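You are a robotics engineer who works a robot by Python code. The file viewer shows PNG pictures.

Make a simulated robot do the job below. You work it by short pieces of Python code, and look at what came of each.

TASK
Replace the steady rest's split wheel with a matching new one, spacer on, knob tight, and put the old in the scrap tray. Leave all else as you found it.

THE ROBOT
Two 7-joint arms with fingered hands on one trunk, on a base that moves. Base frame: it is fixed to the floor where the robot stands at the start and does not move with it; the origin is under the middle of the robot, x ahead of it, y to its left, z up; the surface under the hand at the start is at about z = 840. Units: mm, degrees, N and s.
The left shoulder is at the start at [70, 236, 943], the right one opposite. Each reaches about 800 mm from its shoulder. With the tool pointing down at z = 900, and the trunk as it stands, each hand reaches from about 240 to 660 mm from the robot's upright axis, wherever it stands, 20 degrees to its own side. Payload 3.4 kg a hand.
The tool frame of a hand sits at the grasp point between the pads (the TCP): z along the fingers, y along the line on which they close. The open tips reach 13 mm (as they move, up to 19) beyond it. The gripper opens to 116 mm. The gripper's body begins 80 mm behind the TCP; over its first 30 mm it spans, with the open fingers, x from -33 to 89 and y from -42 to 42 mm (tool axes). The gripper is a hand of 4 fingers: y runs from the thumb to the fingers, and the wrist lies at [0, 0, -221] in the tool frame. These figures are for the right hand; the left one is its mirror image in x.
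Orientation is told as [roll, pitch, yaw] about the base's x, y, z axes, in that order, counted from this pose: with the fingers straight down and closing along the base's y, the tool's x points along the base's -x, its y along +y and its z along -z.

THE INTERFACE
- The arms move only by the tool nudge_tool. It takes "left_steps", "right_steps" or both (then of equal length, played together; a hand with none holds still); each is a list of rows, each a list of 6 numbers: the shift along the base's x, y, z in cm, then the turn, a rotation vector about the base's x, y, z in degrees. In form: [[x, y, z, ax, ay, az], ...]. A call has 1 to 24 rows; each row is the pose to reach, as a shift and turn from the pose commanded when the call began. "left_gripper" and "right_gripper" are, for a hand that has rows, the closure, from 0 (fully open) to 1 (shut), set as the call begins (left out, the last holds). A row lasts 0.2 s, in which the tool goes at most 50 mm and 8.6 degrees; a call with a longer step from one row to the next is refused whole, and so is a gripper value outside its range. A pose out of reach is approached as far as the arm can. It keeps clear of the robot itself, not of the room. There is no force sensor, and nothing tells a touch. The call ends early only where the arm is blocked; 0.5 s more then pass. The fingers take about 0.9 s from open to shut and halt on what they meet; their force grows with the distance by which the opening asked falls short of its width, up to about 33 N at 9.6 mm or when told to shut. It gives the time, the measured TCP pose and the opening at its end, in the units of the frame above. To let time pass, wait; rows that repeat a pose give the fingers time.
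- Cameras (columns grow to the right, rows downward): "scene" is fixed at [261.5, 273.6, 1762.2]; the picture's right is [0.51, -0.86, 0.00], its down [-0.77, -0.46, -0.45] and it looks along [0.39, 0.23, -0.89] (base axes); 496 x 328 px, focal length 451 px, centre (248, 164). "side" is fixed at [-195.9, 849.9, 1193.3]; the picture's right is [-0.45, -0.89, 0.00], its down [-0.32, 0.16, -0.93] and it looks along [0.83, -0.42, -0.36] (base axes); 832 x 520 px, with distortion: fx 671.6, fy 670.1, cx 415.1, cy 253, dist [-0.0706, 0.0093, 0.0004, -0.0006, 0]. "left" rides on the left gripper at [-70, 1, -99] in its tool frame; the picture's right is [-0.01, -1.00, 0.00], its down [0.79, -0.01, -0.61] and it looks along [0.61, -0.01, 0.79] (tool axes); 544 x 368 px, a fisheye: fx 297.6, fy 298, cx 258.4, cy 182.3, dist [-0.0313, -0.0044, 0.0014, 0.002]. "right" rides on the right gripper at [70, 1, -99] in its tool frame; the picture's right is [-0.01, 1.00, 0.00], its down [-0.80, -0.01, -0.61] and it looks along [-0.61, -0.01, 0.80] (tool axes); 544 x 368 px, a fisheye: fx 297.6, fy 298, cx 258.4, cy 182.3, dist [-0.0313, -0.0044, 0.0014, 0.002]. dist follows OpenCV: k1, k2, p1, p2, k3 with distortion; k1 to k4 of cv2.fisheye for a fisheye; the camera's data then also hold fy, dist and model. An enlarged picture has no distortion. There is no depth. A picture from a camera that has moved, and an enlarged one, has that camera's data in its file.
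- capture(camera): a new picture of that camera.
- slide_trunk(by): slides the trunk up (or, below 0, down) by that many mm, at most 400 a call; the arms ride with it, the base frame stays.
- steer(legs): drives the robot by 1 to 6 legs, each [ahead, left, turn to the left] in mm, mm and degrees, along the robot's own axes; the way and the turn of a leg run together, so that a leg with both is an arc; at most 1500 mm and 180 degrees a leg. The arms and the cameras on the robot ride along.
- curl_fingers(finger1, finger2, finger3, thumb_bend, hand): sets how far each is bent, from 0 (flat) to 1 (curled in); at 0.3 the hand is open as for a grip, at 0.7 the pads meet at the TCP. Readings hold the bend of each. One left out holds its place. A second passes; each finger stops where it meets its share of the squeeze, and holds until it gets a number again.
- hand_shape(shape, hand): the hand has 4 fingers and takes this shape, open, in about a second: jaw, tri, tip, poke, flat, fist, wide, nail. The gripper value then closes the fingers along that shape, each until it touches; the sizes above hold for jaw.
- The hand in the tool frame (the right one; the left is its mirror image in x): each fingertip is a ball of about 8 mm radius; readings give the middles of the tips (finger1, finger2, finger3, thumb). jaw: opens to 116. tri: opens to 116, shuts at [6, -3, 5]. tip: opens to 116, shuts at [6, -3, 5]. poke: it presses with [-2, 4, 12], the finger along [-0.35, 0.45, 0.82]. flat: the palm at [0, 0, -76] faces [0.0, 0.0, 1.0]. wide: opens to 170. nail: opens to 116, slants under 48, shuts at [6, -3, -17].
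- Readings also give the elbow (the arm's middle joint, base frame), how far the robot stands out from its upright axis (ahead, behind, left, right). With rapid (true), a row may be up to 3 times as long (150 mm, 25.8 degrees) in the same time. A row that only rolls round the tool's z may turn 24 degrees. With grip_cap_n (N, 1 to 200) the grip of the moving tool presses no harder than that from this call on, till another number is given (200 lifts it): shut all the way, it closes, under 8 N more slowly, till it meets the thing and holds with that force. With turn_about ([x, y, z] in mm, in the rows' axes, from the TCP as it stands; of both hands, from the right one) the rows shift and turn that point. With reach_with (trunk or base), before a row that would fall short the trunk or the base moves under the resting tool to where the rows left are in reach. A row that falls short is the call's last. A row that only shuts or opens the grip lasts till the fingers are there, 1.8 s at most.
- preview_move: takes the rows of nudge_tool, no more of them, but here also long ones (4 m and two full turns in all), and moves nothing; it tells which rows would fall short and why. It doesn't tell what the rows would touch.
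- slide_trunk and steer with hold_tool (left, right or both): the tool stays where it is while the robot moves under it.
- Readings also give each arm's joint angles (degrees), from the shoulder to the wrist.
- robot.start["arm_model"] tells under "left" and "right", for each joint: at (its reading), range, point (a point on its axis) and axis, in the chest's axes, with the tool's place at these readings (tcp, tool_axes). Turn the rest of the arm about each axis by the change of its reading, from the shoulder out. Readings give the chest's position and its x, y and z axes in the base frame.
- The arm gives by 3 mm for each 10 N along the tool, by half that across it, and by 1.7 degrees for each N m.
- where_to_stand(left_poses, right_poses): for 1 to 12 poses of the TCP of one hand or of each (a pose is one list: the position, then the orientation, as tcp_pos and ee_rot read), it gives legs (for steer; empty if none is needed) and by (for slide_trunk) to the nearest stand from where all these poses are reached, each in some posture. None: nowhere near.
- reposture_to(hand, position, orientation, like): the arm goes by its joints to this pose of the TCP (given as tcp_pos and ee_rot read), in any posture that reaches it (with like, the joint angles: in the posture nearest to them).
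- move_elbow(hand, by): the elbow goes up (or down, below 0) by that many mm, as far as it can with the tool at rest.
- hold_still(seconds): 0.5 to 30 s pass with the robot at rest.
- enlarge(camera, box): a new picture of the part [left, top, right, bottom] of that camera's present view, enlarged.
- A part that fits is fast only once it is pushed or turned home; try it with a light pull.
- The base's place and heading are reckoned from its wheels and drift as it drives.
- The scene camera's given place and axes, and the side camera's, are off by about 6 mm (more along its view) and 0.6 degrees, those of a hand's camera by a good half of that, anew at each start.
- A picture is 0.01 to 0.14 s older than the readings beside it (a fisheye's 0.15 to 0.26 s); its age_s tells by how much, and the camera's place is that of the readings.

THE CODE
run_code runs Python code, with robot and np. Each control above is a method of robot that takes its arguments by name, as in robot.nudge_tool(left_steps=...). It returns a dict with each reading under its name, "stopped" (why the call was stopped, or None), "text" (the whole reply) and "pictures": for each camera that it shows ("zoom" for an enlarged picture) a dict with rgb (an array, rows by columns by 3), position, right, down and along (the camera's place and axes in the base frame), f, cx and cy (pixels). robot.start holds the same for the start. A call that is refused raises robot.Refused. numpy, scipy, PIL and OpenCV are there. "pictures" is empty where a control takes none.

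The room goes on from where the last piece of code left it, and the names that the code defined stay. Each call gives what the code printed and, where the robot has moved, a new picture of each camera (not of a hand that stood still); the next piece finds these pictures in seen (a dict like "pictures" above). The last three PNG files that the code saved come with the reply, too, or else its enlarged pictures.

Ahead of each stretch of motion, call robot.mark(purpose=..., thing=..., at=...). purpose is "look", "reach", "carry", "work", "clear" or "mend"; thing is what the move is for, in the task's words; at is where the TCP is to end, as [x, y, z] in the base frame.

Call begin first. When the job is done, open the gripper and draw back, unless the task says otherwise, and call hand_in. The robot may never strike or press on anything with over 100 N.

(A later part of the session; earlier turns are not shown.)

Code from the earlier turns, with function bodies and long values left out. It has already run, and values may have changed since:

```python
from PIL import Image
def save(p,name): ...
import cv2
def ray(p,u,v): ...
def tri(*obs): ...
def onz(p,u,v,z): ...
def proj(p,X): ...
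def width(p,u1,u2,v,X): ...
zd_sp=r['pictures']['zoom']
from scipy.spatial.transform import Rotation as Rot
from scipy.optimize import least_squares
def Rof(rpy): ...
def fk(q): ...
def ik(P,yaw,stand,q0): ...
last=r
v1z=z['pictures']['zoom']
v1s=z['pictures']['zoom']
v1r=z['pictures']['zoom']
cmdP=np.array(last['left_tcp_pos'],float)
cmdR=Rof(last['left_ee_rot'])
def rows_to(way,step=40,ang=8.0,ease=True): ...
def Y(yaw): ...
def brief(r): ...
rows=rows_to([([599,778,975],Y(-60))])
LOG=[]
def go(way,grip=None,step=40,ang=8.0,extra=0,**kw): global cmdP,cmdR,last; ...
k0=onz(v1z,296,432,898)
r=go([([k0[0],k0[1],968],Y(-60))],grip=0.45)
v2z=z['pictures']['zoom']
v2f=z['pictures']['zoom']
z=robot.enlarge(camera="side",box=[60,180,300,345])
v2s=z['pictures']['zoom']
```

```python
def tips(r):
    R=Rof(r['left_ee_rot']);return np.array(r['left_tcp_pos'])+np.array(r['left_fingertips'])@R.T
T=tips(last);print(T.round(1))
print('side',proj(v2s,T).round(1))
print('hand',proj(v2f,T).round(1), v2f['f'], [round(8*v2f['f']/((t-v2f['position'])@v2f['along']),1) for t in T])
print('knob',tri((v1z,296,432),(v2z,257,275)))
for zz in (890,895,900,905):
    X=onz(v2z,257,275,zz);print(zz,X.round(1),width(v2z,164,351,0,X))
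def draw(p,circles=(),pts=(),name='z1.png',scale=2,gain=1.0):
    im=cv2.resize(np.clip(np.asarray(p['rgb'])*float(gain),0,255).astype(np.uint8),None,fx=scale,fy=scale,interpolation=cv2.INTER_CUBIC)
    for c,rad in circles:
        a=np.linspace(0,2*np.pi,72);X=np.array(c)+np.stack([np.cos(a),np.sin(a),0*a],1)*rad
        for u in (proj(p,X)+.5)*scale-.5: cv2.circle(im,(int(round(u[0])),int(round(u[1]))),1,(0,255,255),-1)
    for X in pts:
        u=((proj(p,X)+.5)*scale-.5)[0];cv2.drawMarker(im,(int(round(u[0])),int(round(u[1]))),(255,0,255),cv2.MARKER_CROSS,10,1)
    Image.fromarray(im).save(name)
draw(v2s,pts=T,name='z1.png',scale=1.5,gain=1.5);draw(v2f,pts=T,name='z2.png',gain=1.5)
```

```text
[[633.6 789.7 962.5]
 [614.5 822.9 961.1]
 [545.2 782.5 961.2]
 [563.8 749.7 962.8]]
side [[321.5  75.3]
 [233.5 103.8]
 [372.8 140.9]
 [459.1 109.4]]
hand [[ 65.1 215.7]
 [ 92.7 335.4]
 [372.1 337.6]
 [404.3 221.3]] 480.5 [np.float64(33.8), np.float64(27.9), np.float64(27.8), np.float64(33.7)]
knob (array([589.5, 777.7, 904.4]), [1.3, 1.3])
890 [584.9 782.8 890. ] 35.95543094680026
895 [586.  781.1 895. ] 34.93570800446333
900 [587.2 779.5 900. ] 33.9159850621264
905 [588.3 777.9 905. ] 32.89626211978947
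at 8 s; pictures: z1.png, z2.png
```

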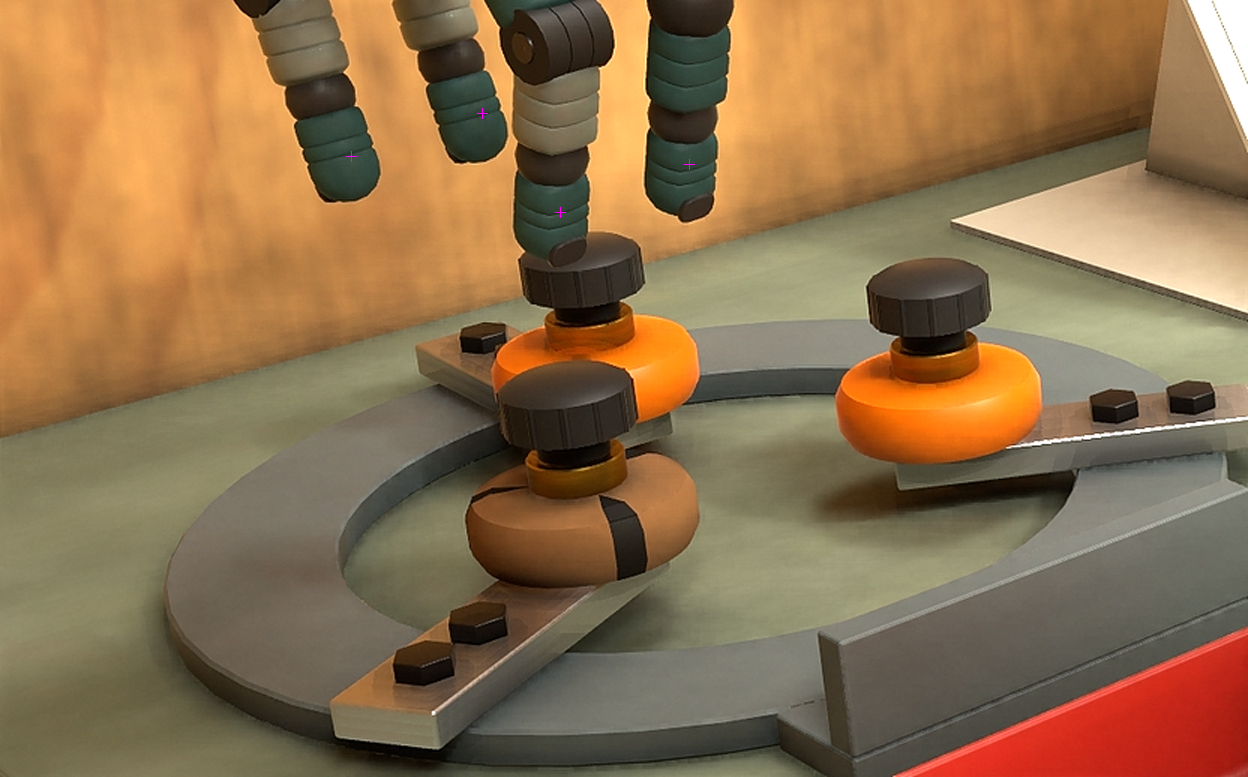

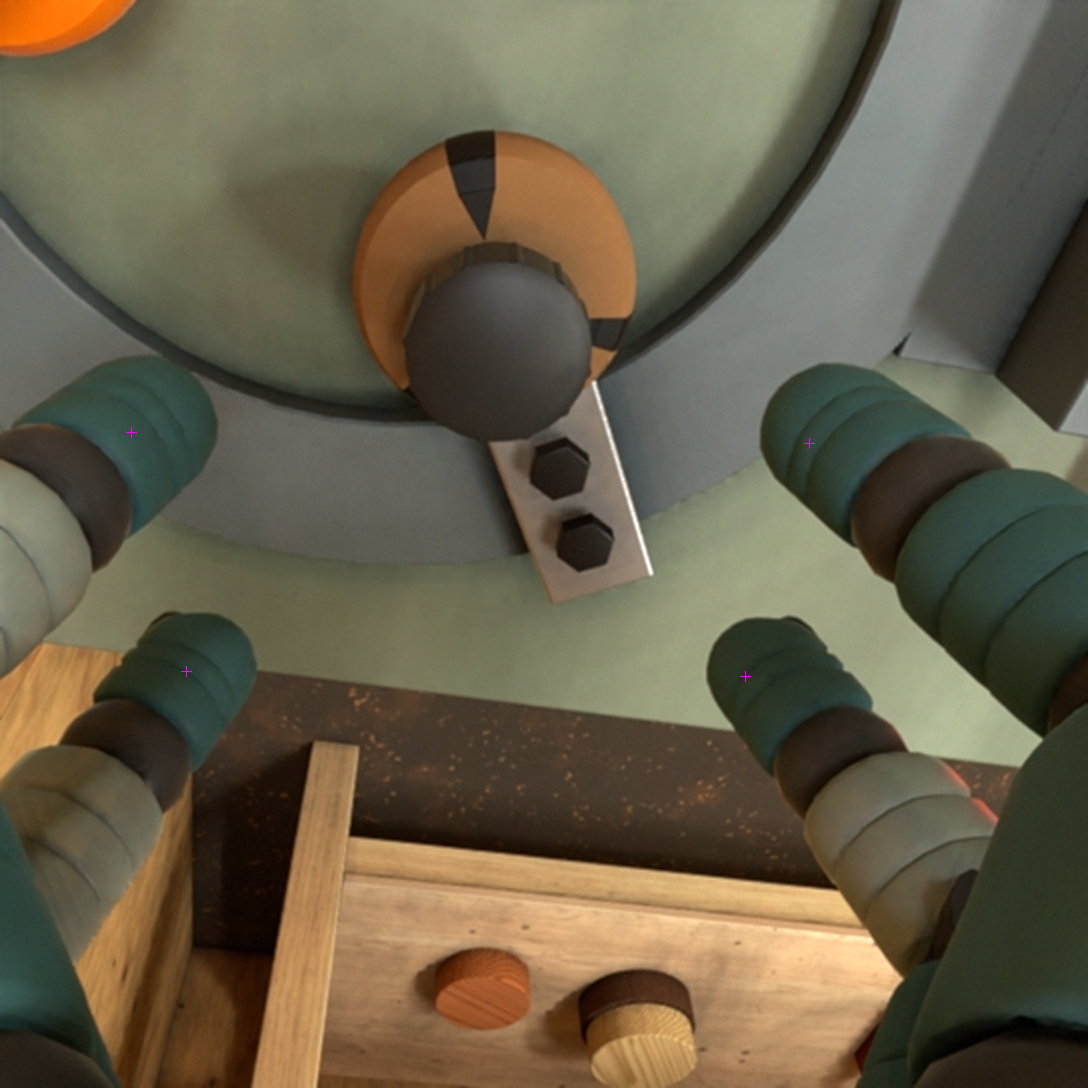

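```python
def shift(p,d):
    q=dict(p);q['position']=np.array(p['position'])+d;return q
obs_side=np.array([[317,85],[229,111],[367,152],[454,122]])
def fit_shift(p,X,uv):
    f=lambda d:np.r_[(proj(shift(p,d),X)-uv).ravel(),0.3*d]
    s=least_squares(f,np.zeros(3));return s.x,s.fun.round(1)
dside,res=fit_shift(v2s,T,obs_side);print(dside,res)
obs_hand=np.array([[149,423],[201,669],[763,673],[830,431]])/2
dh,res=fit_shift(v2f,T,obs_hand);print(dh,res)
Rm=Rof(last['left_ee_rot']);dh_tool=Rm.T@dh;print(dh_tool)
def hc(p,r): return shift(p,Rof(r['left_ee_rot'])@dh_tool)
print(tri((shift(v2s,dside),377,261),(hc(v2z,last),257,275)))
print('bolts',tri((shift(v2s,dside),282,436),(hc(v2z,last),343,466)),tri((shift(v2s,dside),319,409),(hc(v2z,last),319,394)))
print('arm corner',tri((shift(v2s,dside),290,474),(hc(v2z,last),410,496)),tri((shift(v2s,dside),221,466),(hc(v2z,last),311,524)))
K=tri((shift(v2s,dside),377,261),(hc(v2z,last),257,275))[0]
cir=[([K[0],K[1],K[2]+dz],rad) for dz,rad in [(0,17),(-10,17),(-17,12),(-24,12),(-25,25),(-33,28.5),(-43,25)]]
draw(shift(zd_sp,dside),cir,name='z1.png',scale=1.5,gain=1.5);draw(hc(v2z,last),cir,name='z2.png',gain=1.5)
```

```text
[ 0.28224004 -2.24722872  3.52515485] [-0.3  0.  -0.4  2.8  0.6 -0.5  0.1 -2.4  0.1 -0.7  1.1]
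[ 1.48147708  2.20514789 -0.27561379] [-0.6  0.3 -0.3 -1.5 -0.1 -1.3  0.8  2.   0.4  0.7 -0.1]
[1.15882988 2.3911917  0.26968515]
(array([589.5, 780.7, 903.2]), [0.2, 0.2])
bolts (array([535.3, 825.3, 863.3]), [0.2, 0.2]) (array([552.1, 811.1, 863.6]), [0.1, 0.1])
arm corner (array([512.7, 825.8, 858.8]), [0.1, 0.1]) (array([530.1, 846.8, 858.8]), [0.1, 0.1])
at 8 s; pictures: z1.png, z2.png
```

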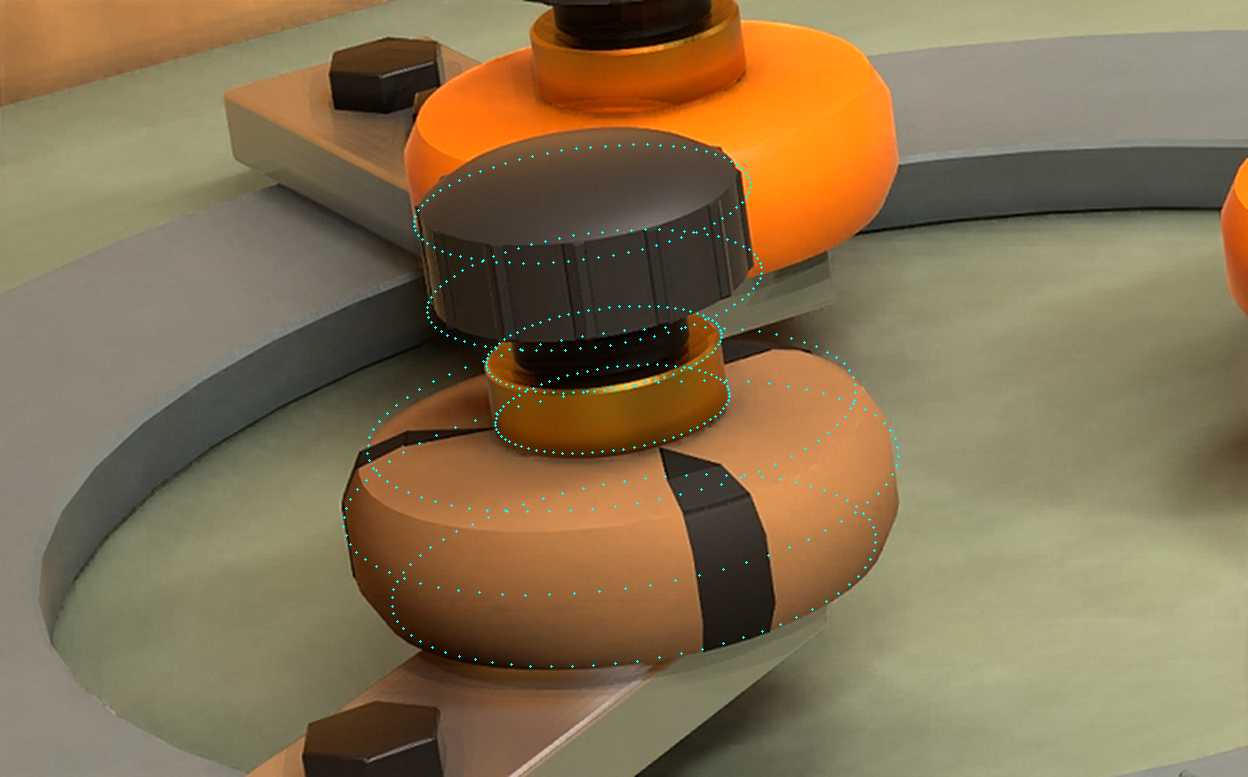

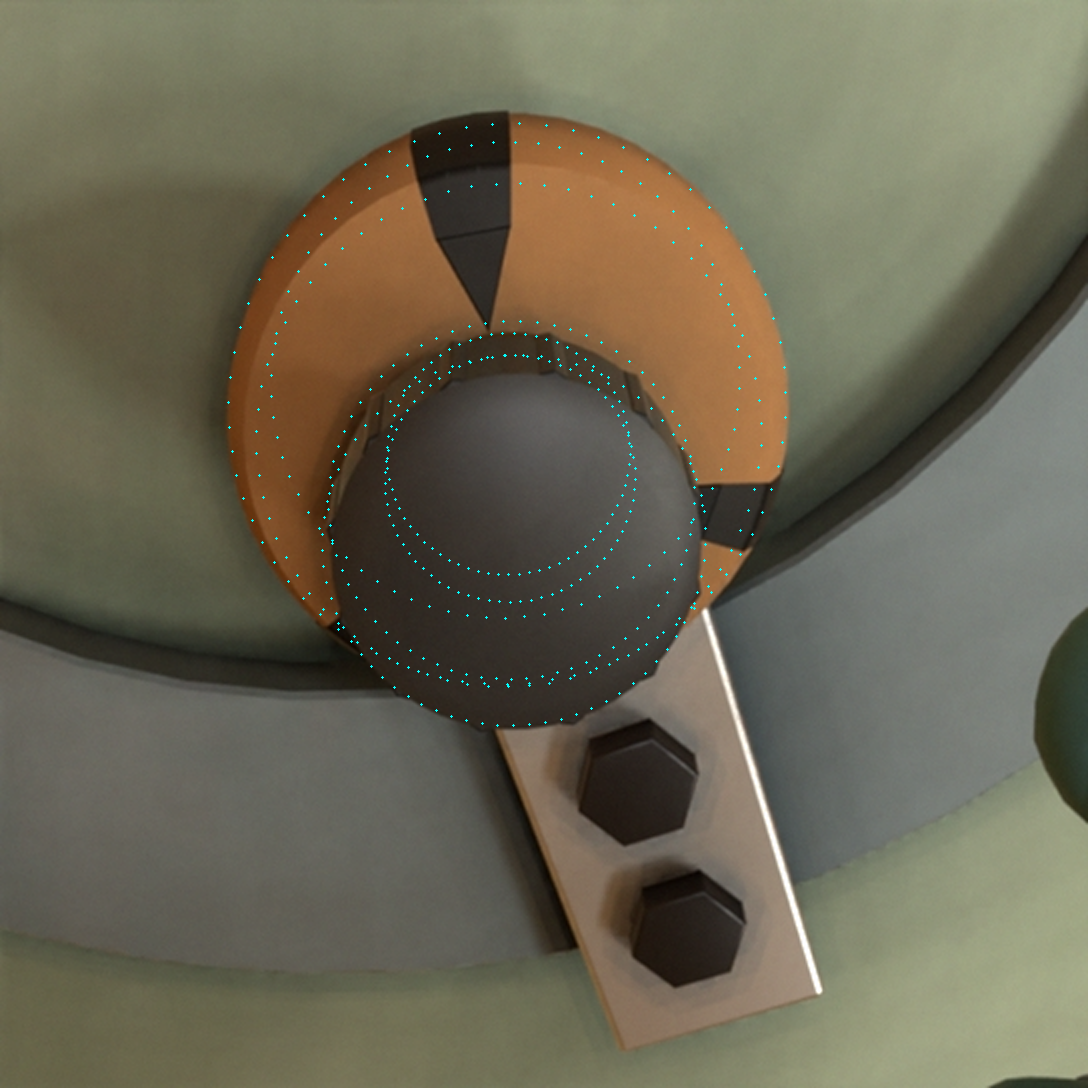

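```python
def sync():
    global cmdP,cmdR
    cmdP=np.array(last['left_tcp_pos'],float);cmdR=Rof(last['left_ee_rot'])
sync()
AX=np.array([589.7,780.4])
r=go([([*AX,930],Y(-62)),([*AX,912],Y(-62)),([*AX,904],Y(-62))],grip=0.65,step=22)
def look(side=[100,200,250,330],hand=[170,90,350,250],gain=1.5,circles=(),pts=()):
    global zh,zsd
    zh=robot.enlarge(camera="left",box=hand)['pictures']['zoom'];zsd=robot.enlarge(camera="side",box=side)['pictures']['zoom']
    draw(hc(zh,last),circles,pts,name='z1.png',scale=1.5,gain=gain);draw(shift(zsd,dside),circles,pts,name='z2.png',scale=1.25,gain=gain)
look(circles=[([*AX,904.5],16.5)],pts=tips(last))
print(tips(last).round(1))
```

```text
t 10.4 pos [587.6, 777.2, 905.5] rot [0.0, 0.3, -62.0] w 40.0 q [35.7, 109.3, -61.0, 72.1, -67.4, 73.4, -158.7] stopped None
[[621.2 773.6 900.4]
 [603.7 807.1 901.4]
 [554.4 780.5 900.8]
 [572.1 747.  900. ]]
at 10 s; pictures: scene, left, side, z1.png, z2.png
```

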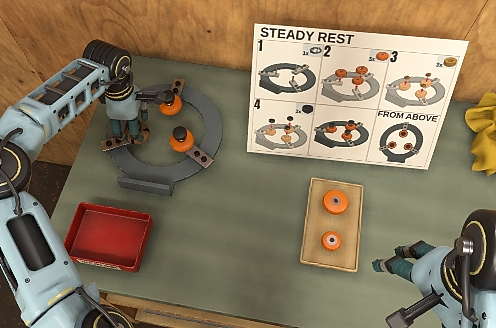

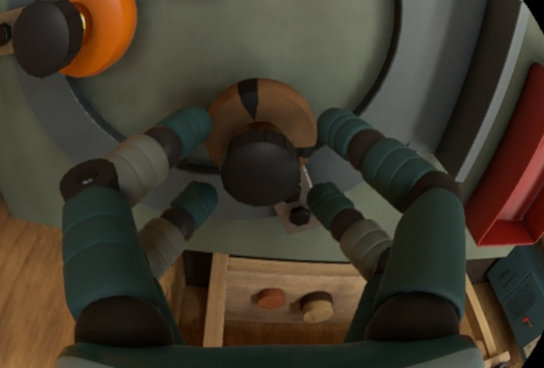

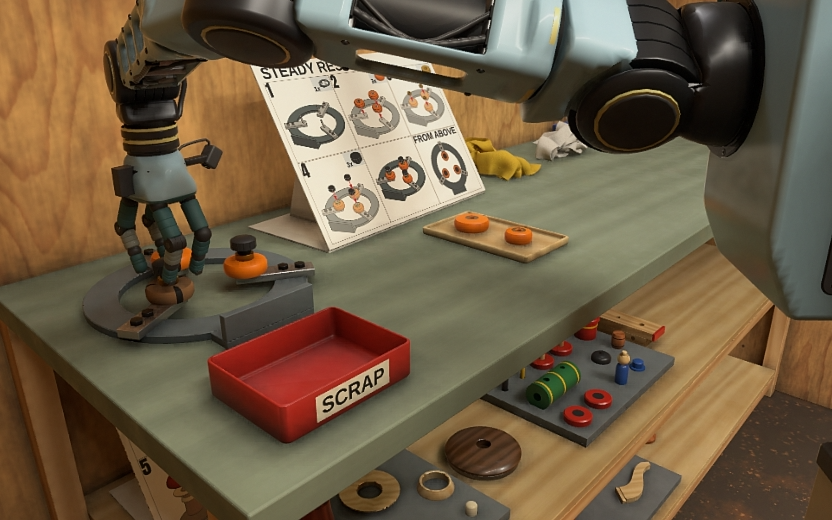

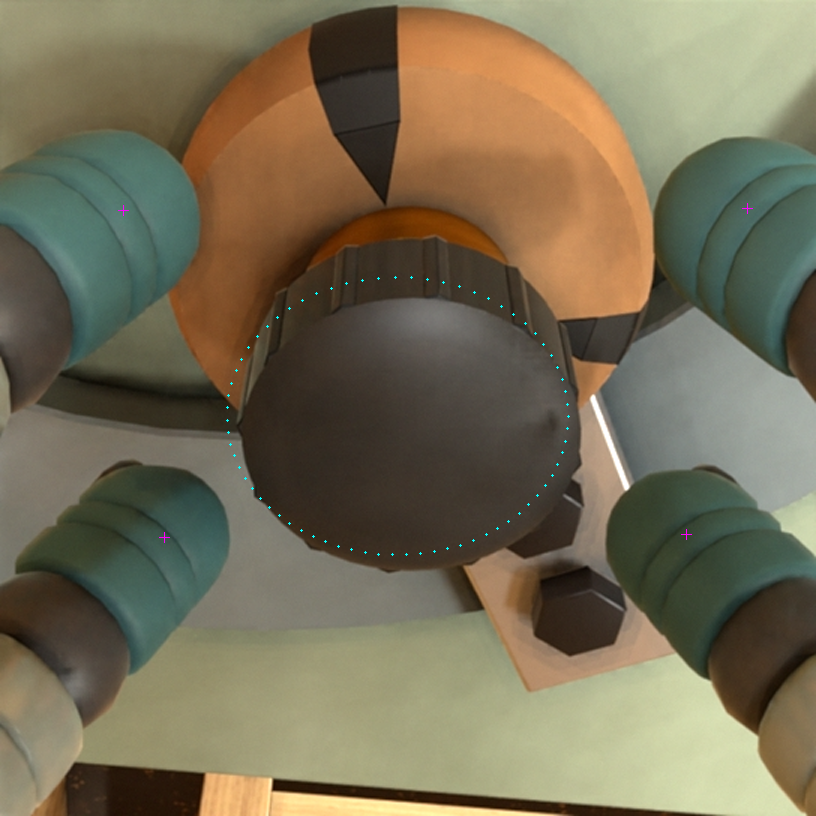

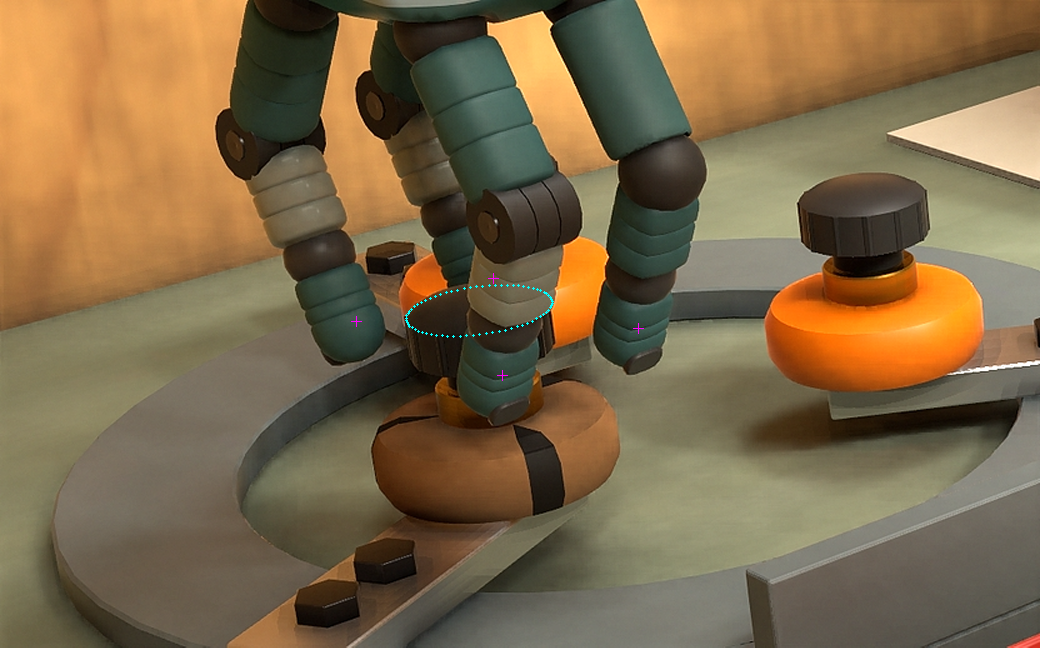

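```python
def totool(r,X): return Rof(r['left_ee_rot']).T@(np.array(X)-np.array(r['left_tcp_pos']))
def fitcircle(p,uv,z,rad=None):
    X=np.array([onz(p,u,v,z) for u,v in uv])[:,:2]
    s=least_squares(lambda c:np.linalg.norm(X-c[:2],axis=1)-c[2],[*X.mean(0),15]);return s.x.round(2),s.fun.round(2)
rim=np.array([[241,425],[257,494],[312,545],[390,570],[472,561],[545,520],[578,460],[570,385],[523,330],[435,297],[345,309],[277,350]])/1.5
for zz in (903,904.5,906,907.5):
    c,res=fitcircle(hc(zh,last),rim,zz);print(zz,c,totool(last,[c[0],c[1],zz]).round(1))
print(res)
print(cmdP,last['left_tcp_pos'])
```

```text
903 [586.85 782.68  16.91] [5.2 1.9 2.5]
904.5 [587.4  781.7   16.66] [4.1 1.9 1. ]
906 [587.95 780.73  16.4 ] [ 3.   2.  -0.5]
907.5 [588.5  779.75  16.15] [ 1.8  2.  -2. ]
[ 0.03  0.07 -0.08  0.01 -0.08  0.15 -0.03 -0.07 -0.01  0.1  -0.1   0.01]
[589.7 780.4 904. ] [587.6, 777.2, 905.5]
at 10 s; pictures: none, as the robot has not moved
```

```python
r=go([(cmdP+[0.1,3.6,0],cmdR)])
r=go([(cmdP,cmdR)],grip=1.0,extra=2)
print(r['left_fingertips'],r['left_bend']);print(tips(r).round(1))
look(pts=tips(last))
```

```text
t 11.1 pos [588.7, 780.9, 906.3] rot [0.0, 0.3, -62.0] w 40.0 q [35.7, 109.0, -60.8, 71.1, -67.4, 73.8, -159.3] stopped None
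t 14.0 pos [588.9, 781.8, 905.7] rot [0.0, 0.3, -62.0] w 10.5 q [35.7, 109.4, -61.1, 71.7, -67.2, 73.5, -159.2] stopped None
[[-18.6, 11.7, 3.5], [19.2, 5.6, 1.9], [19.9, -6.3, 1.8], [-19.8, -10.1, 1.8]] [0.69, 0.72, 0.72, 0.66]
[[608.  770.9 902.1]
 [584.8 801.4 903.9]
 [574.  796.4 904. ]
 [589.3 759.6 903.8]]
at 14 s; pictures: scene, left, side, z1.png, z2.png
```

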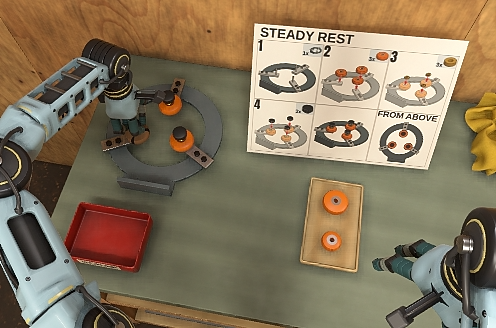

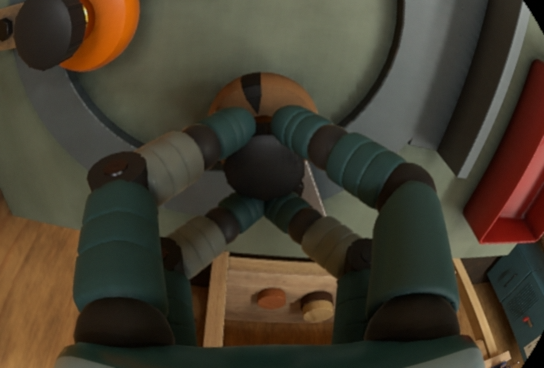

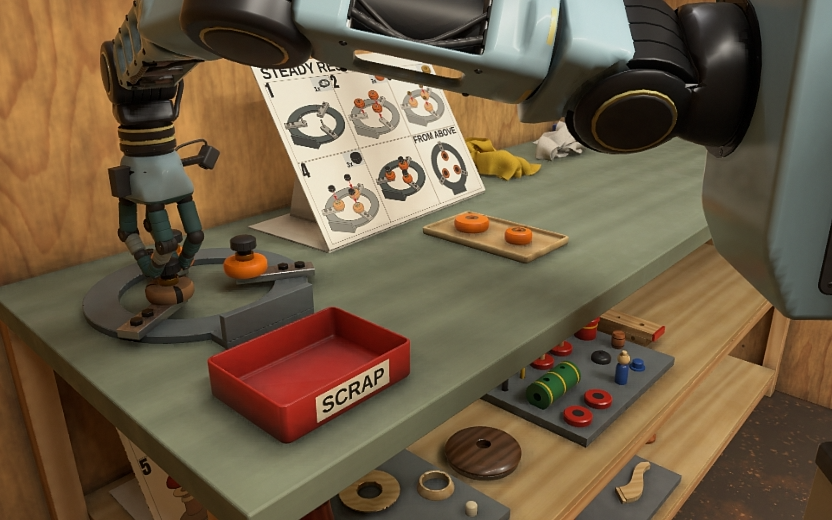

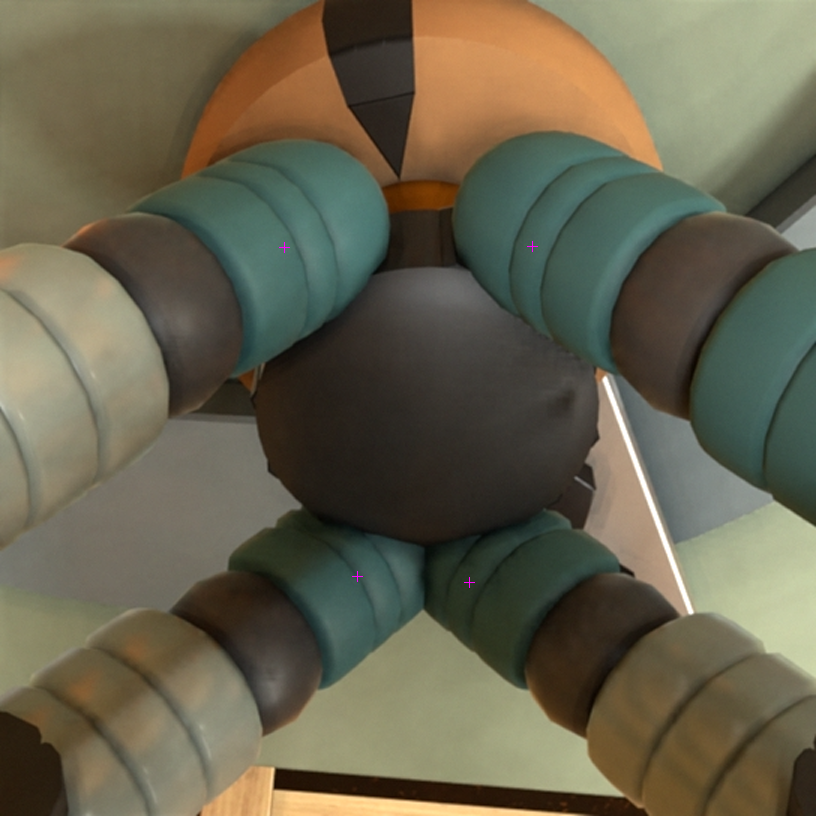

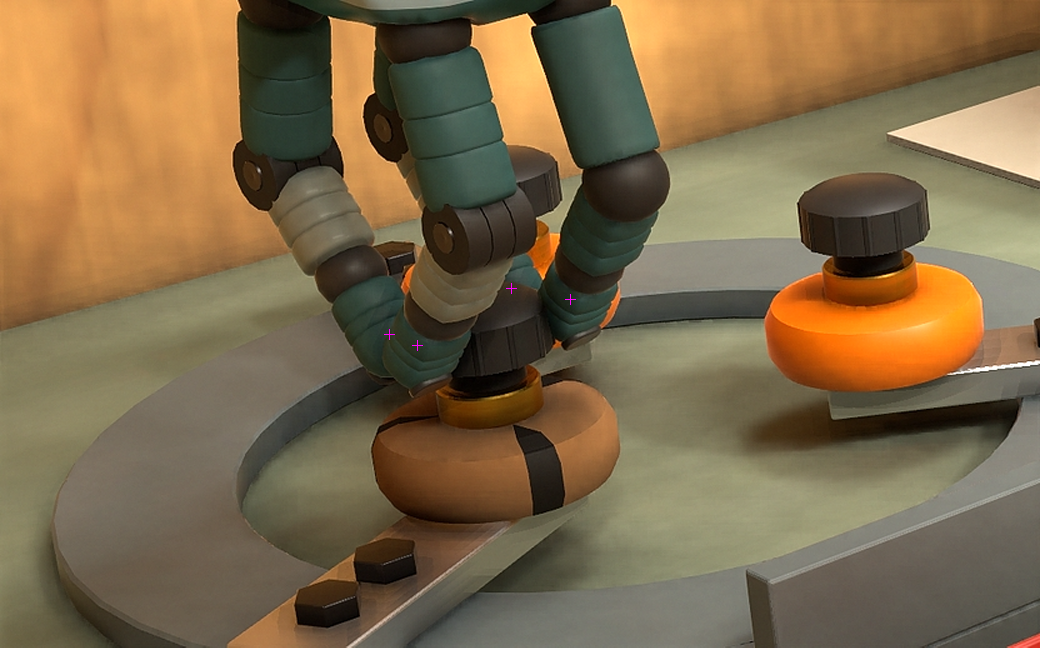

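```python
zh0,zs0=zh,zsd
def Rz(a): return Rot.from_euler('z',a,degrees=True).as_matrix()
def roll(angle,dz=0,per=22.0,grip=None,lead=0,dxy=(0,0),**kw):
    global cmdP,cmdR,last
    n=int(np.ceil(abs(angle)/per))
    rows=[[0.,0,0,0,0,0]]*lead+[[dxy[0]/10*i/n,dxy[1]/10*i/n,dz/10*i/n,0,0,angle*i/n] for i in range(1,n+1)]
    a=dict(left_steps=rows,**kw)
    if grip is not None:a['left_gripper']=grip
    r=robot.nudge_tool(**a);last=r
    if r['stopped']: print('STOPPED',r['text'])
    cmdP=cmdP+[dxy[0],dxy[1],dz];cmdR=Rz(angle)@cmdR;LOG.append((cmdP.copy(),r));brief(r);return r
robot.mark(purpose="work",thing="knob of the split wheel (unscrew)",at=[589,781,906])
r=roll(45,per=7.5)
print(r['left_fingertips'],r['left_bend'])
look()
```

```text
t 15.9 pos [588.8, 781.6, 906.0] rot [0.0, 0.5, -17.2] w 6.3 q [31.2, 109.7, -58.9, 70.7, -64.7, 72.6, -115.5] stopped None
[[-19.2, 8.3, 3.1], [18.2, 4.4, 1.8], [18.4, -6.2, 3.4], [-21.5, -1.7, -0.1]] [0.7, 0.72, 0.71, 0.81]
at 16 s; pictures: scene, left, side, z1.png, z2.png
```

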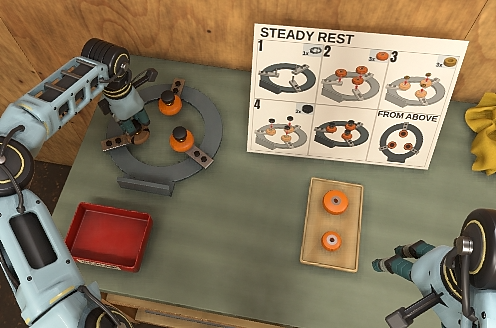

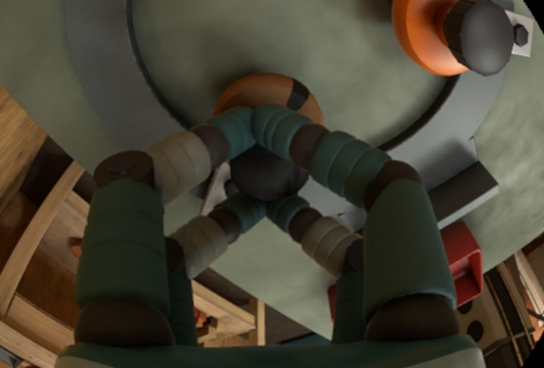

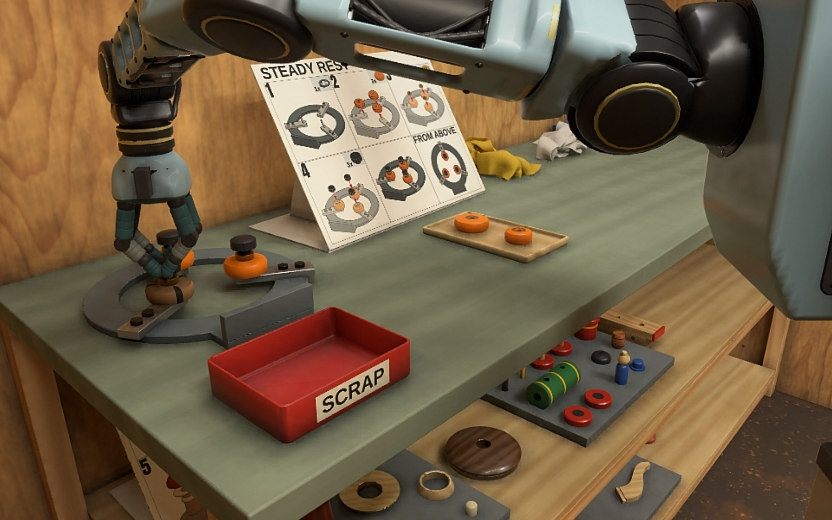

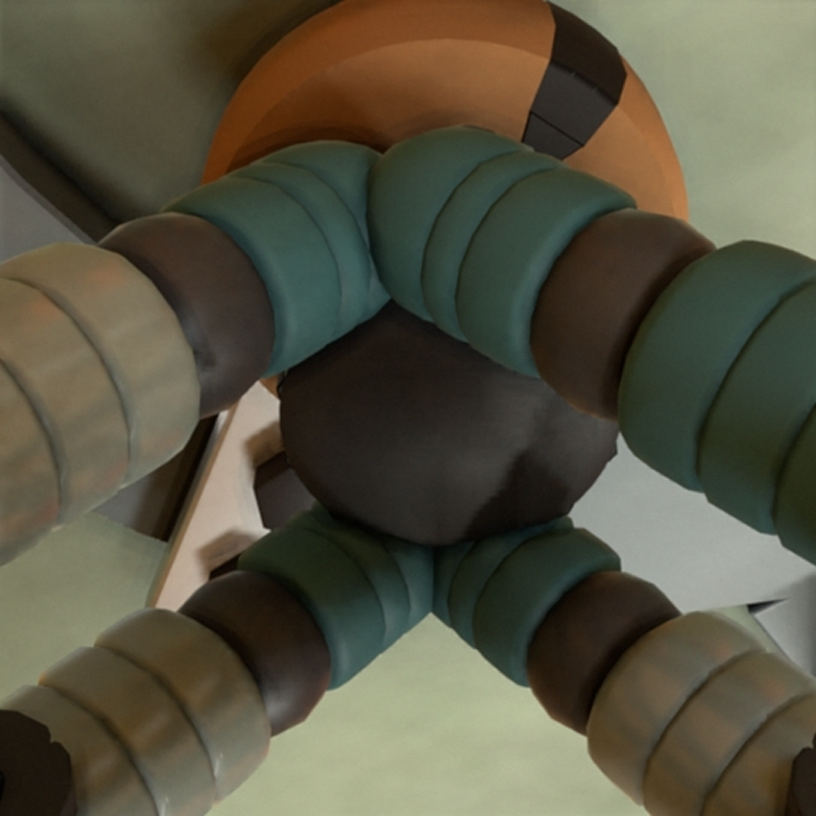

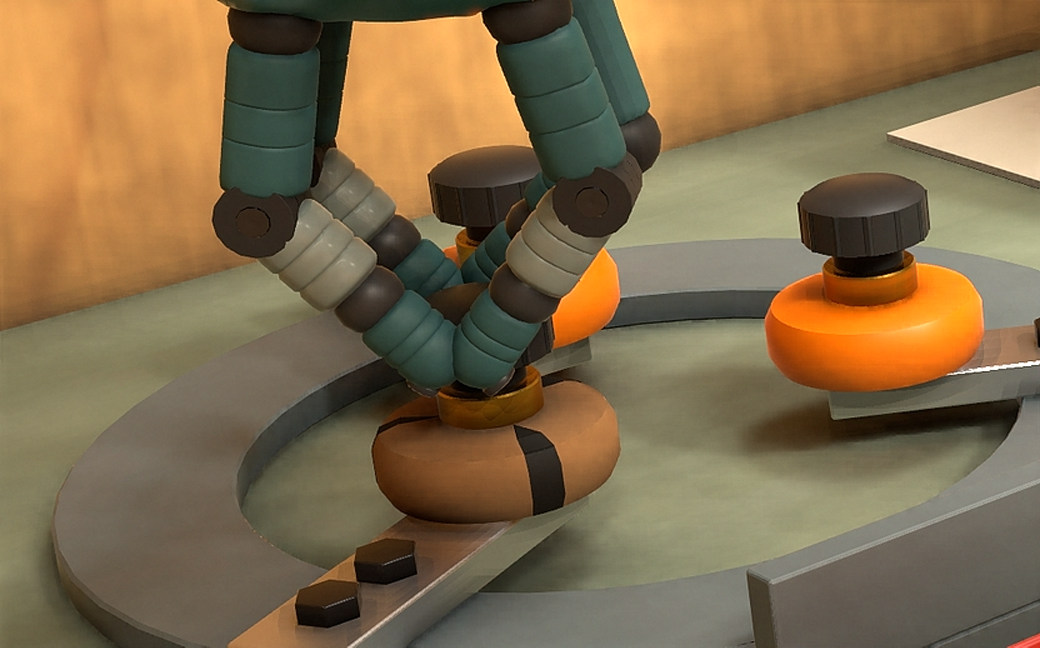

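```python
robot.mark(purpose="mend",thing="knob of the split wheel (firmer grip)",at=[589,781,906])
r=robot.hand_shape(shape="tri",hand="left");last=r;brief(r);print(r['left_fingertips'],r['left_bend'])
r=roll(-45,per=15,grip=0.55)
print(r['left_fingertips'],r['left_bend'])
look(pts=tips(last))
```

```text
t 16.8 pos [588.9, 780.3, 906.5] rot [0.0, 0.6, -17.2] w 114.7 q [31.1, 109.5, -58.4, 70.5, -64.9, 73.0, -115.4] stopped None
[[-19.2, 61.0, 6.7], [19.6, 59.7, 6.7], [19.0, -62.0, 6.3], [-19.2, -61.4, 5.9]] [0.33, 0.35, 0.33, 0.3]
t 18.7 pos [587.9, 782.1, 907.6] rot [-0.1, 0.6, -62.2] w 51.6 q [34.3, 109.1, -60.0, 70.8, -66.9, 73.6, -159.8] stopped None
[[-18.2, 34.4, 4.4], [19.4, 33.8, 4.7], [18.3, -32.7, 4.5], [-19.5, -33.9, 4.9]] [0.52, 0.52, 0.53, 0.52]
at 19 s; pictures: scene, left, side, z1.png, z2.png
```

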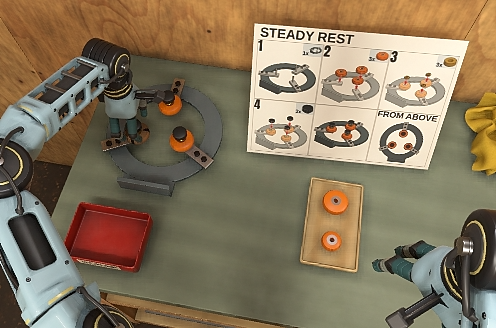

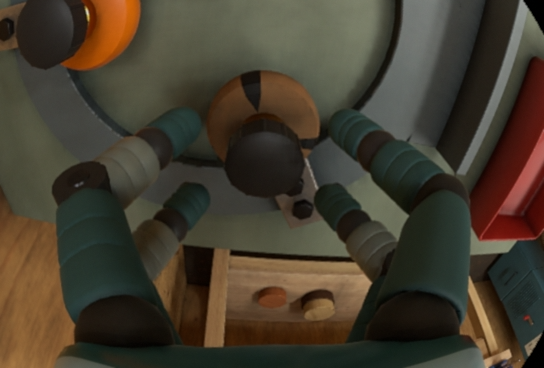

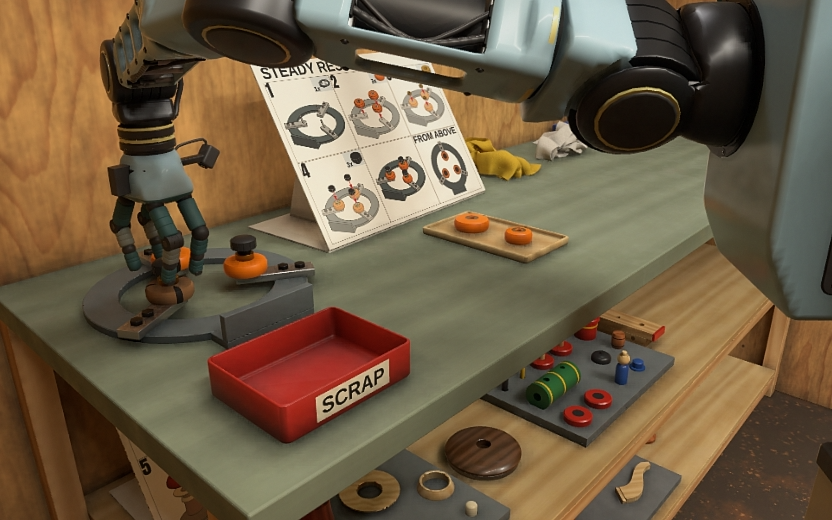

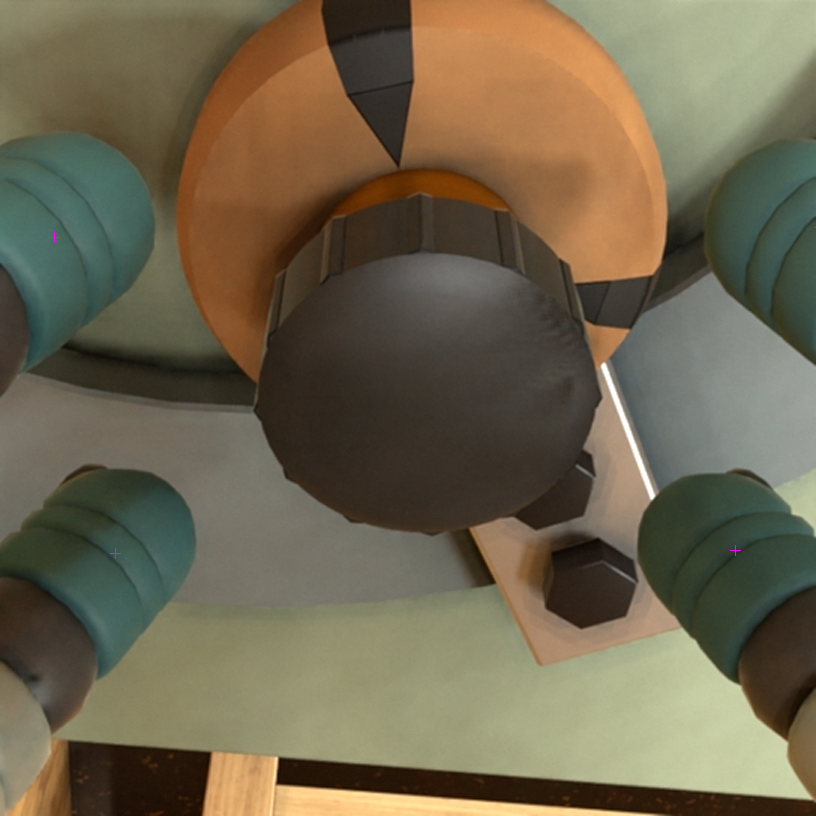

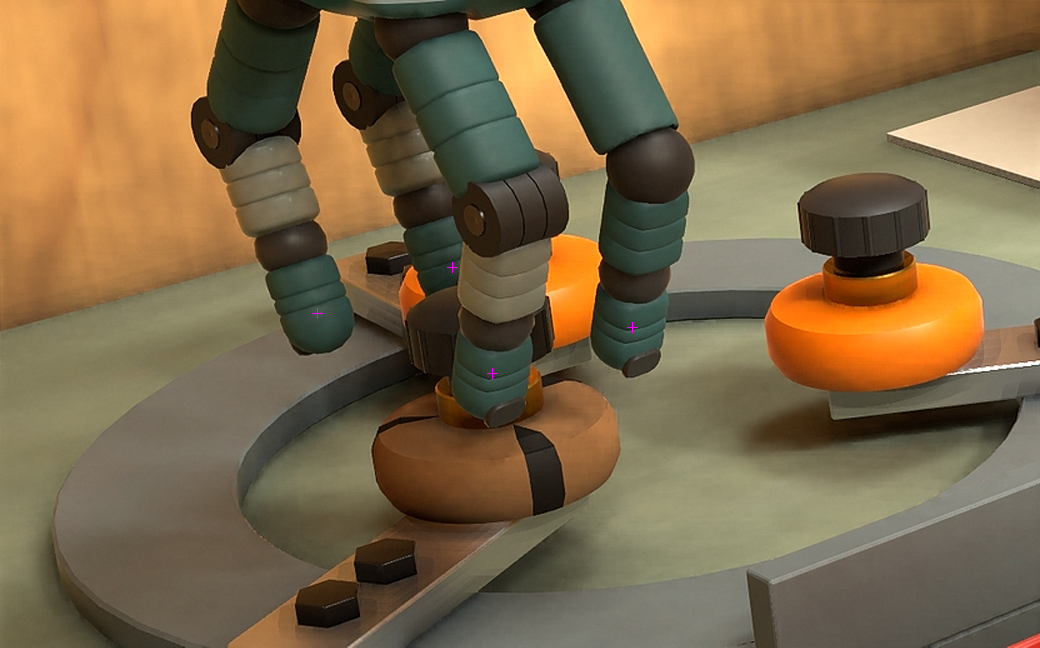

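```python
cmdP=cmdP+[-1.3,-2.8,2.0];cmdR=Rof([0,0.45,-62])
r=go([(cmdP+[0,0,-0.5],Y(-62))],grip=0.68)
print(r['left_fingertips'],r['left_bend'])
look(pts=tips(last))
```

```text
t 19.5 pos [588.9, 781.1, 906.0] rot [-0.2, 0.2, -62.3] w 36.9 q [34.5, 109.1, -60.4, 70.8, -66.3, 73.5, -160.1] stopped None
[[-18.8, 24.9, 4.4], [18.9, 24.8, 4.1], [18.8, -23.6, 3.8], [-19.7, -25.7, 4.6]] [0.59, 0.59, 0.59, 0.57]
at 19 s; pictures: scene, left, side, z1.png, z2.png
```

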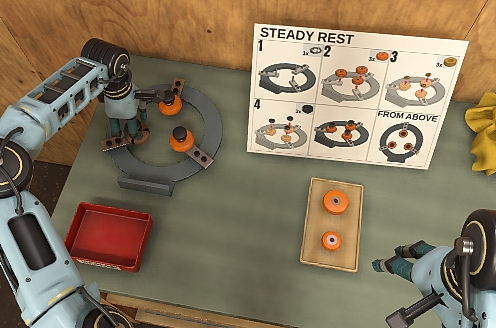

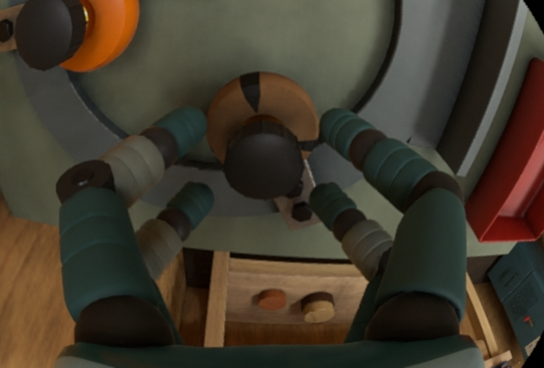

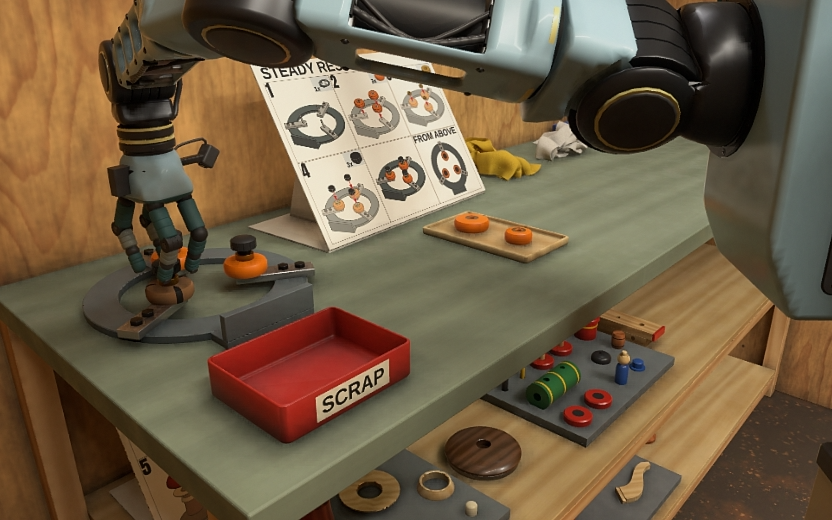

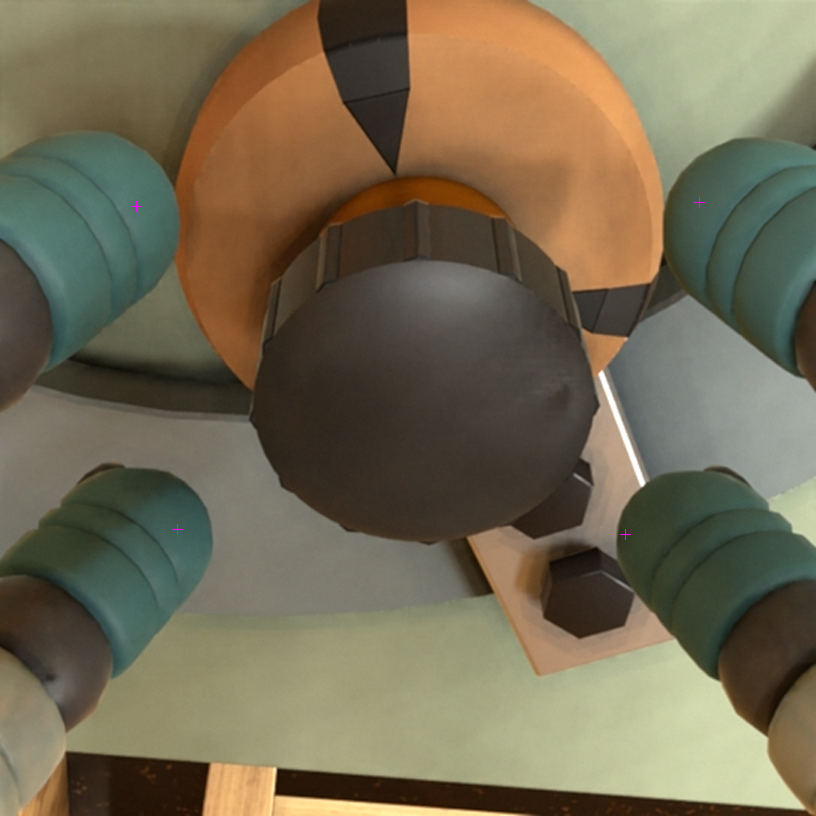

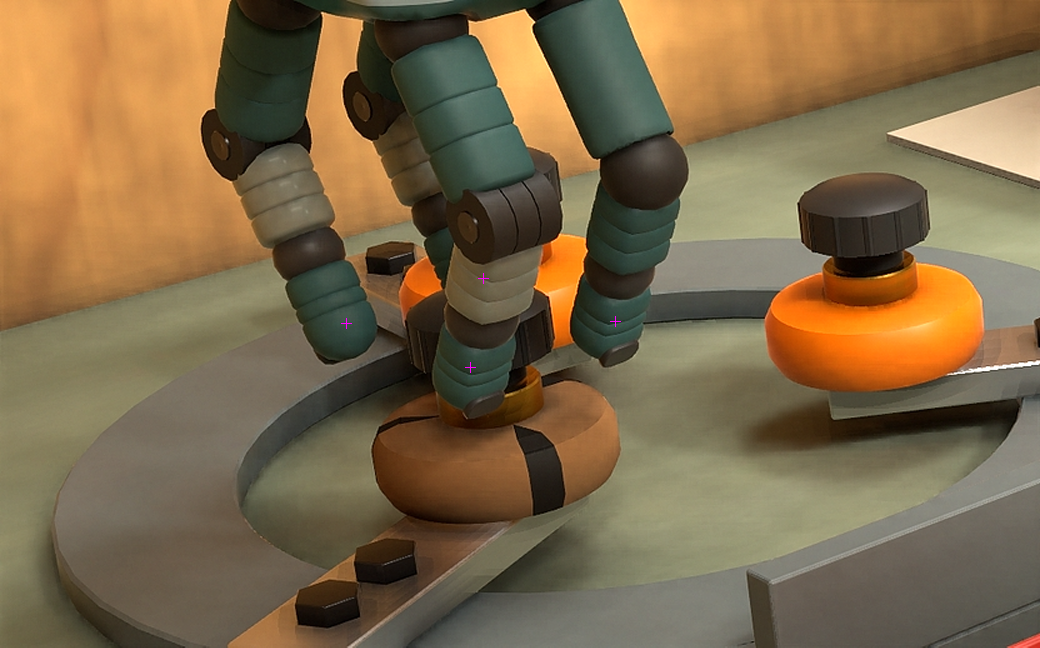

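```python
robot.mark(purpose="work",thing="knob of the split wheel (unscrew)",at=[589,781,908])
r=go([(cmdP,cmdR)],grip=0.92,extra=1)
print(r['left_fingertips'],r['left_bend'])
zA=robot.enlarge(camera="left",box=[170,90,350,250])['pictures']['zoom'];save(zA,'z3.png')
try:
    r=roll(315,dz=1.5,per=21)
except robot.Refused as e:
    print('refused',e)
print(r['left_fingertips'],r['left_bend'])
look()
```

```text
t 20.9 pos [589.2, 780.9, 904.5] rot [-0.2, 0.1, -62.3] w 14.7 q [34.6, 109.3, -60.7, 71.0, -66.1, 73.2, -160.1] stopped None
[[-18.9, 11.5, 2.5], [18.9, 6.2, 0.6], [19.2, -5.7, 1.4], [-19.9, -9.8, 1.7]] [0.68, 0.72, 0.72, 0.65]
t 24.5 pos [588.6, 780.3, 906.6] rot [0.2, -0.2, -107.2] w 14.1 q [-5.1, 121.3, -51.2, 70.8, -32.3, 59.3, 141.5] stopped None
[[-18.9, 11.5, 2.5], [19.1, 6.4, 1.2], [19.2, -5.7, 1.4], [-20.3, -11.7, 1.5]] [0.68, 0.71, 0.72, 0.66]
at 24 s; pictures: scene, left, side, z3.png, z1.png, z2.png
```

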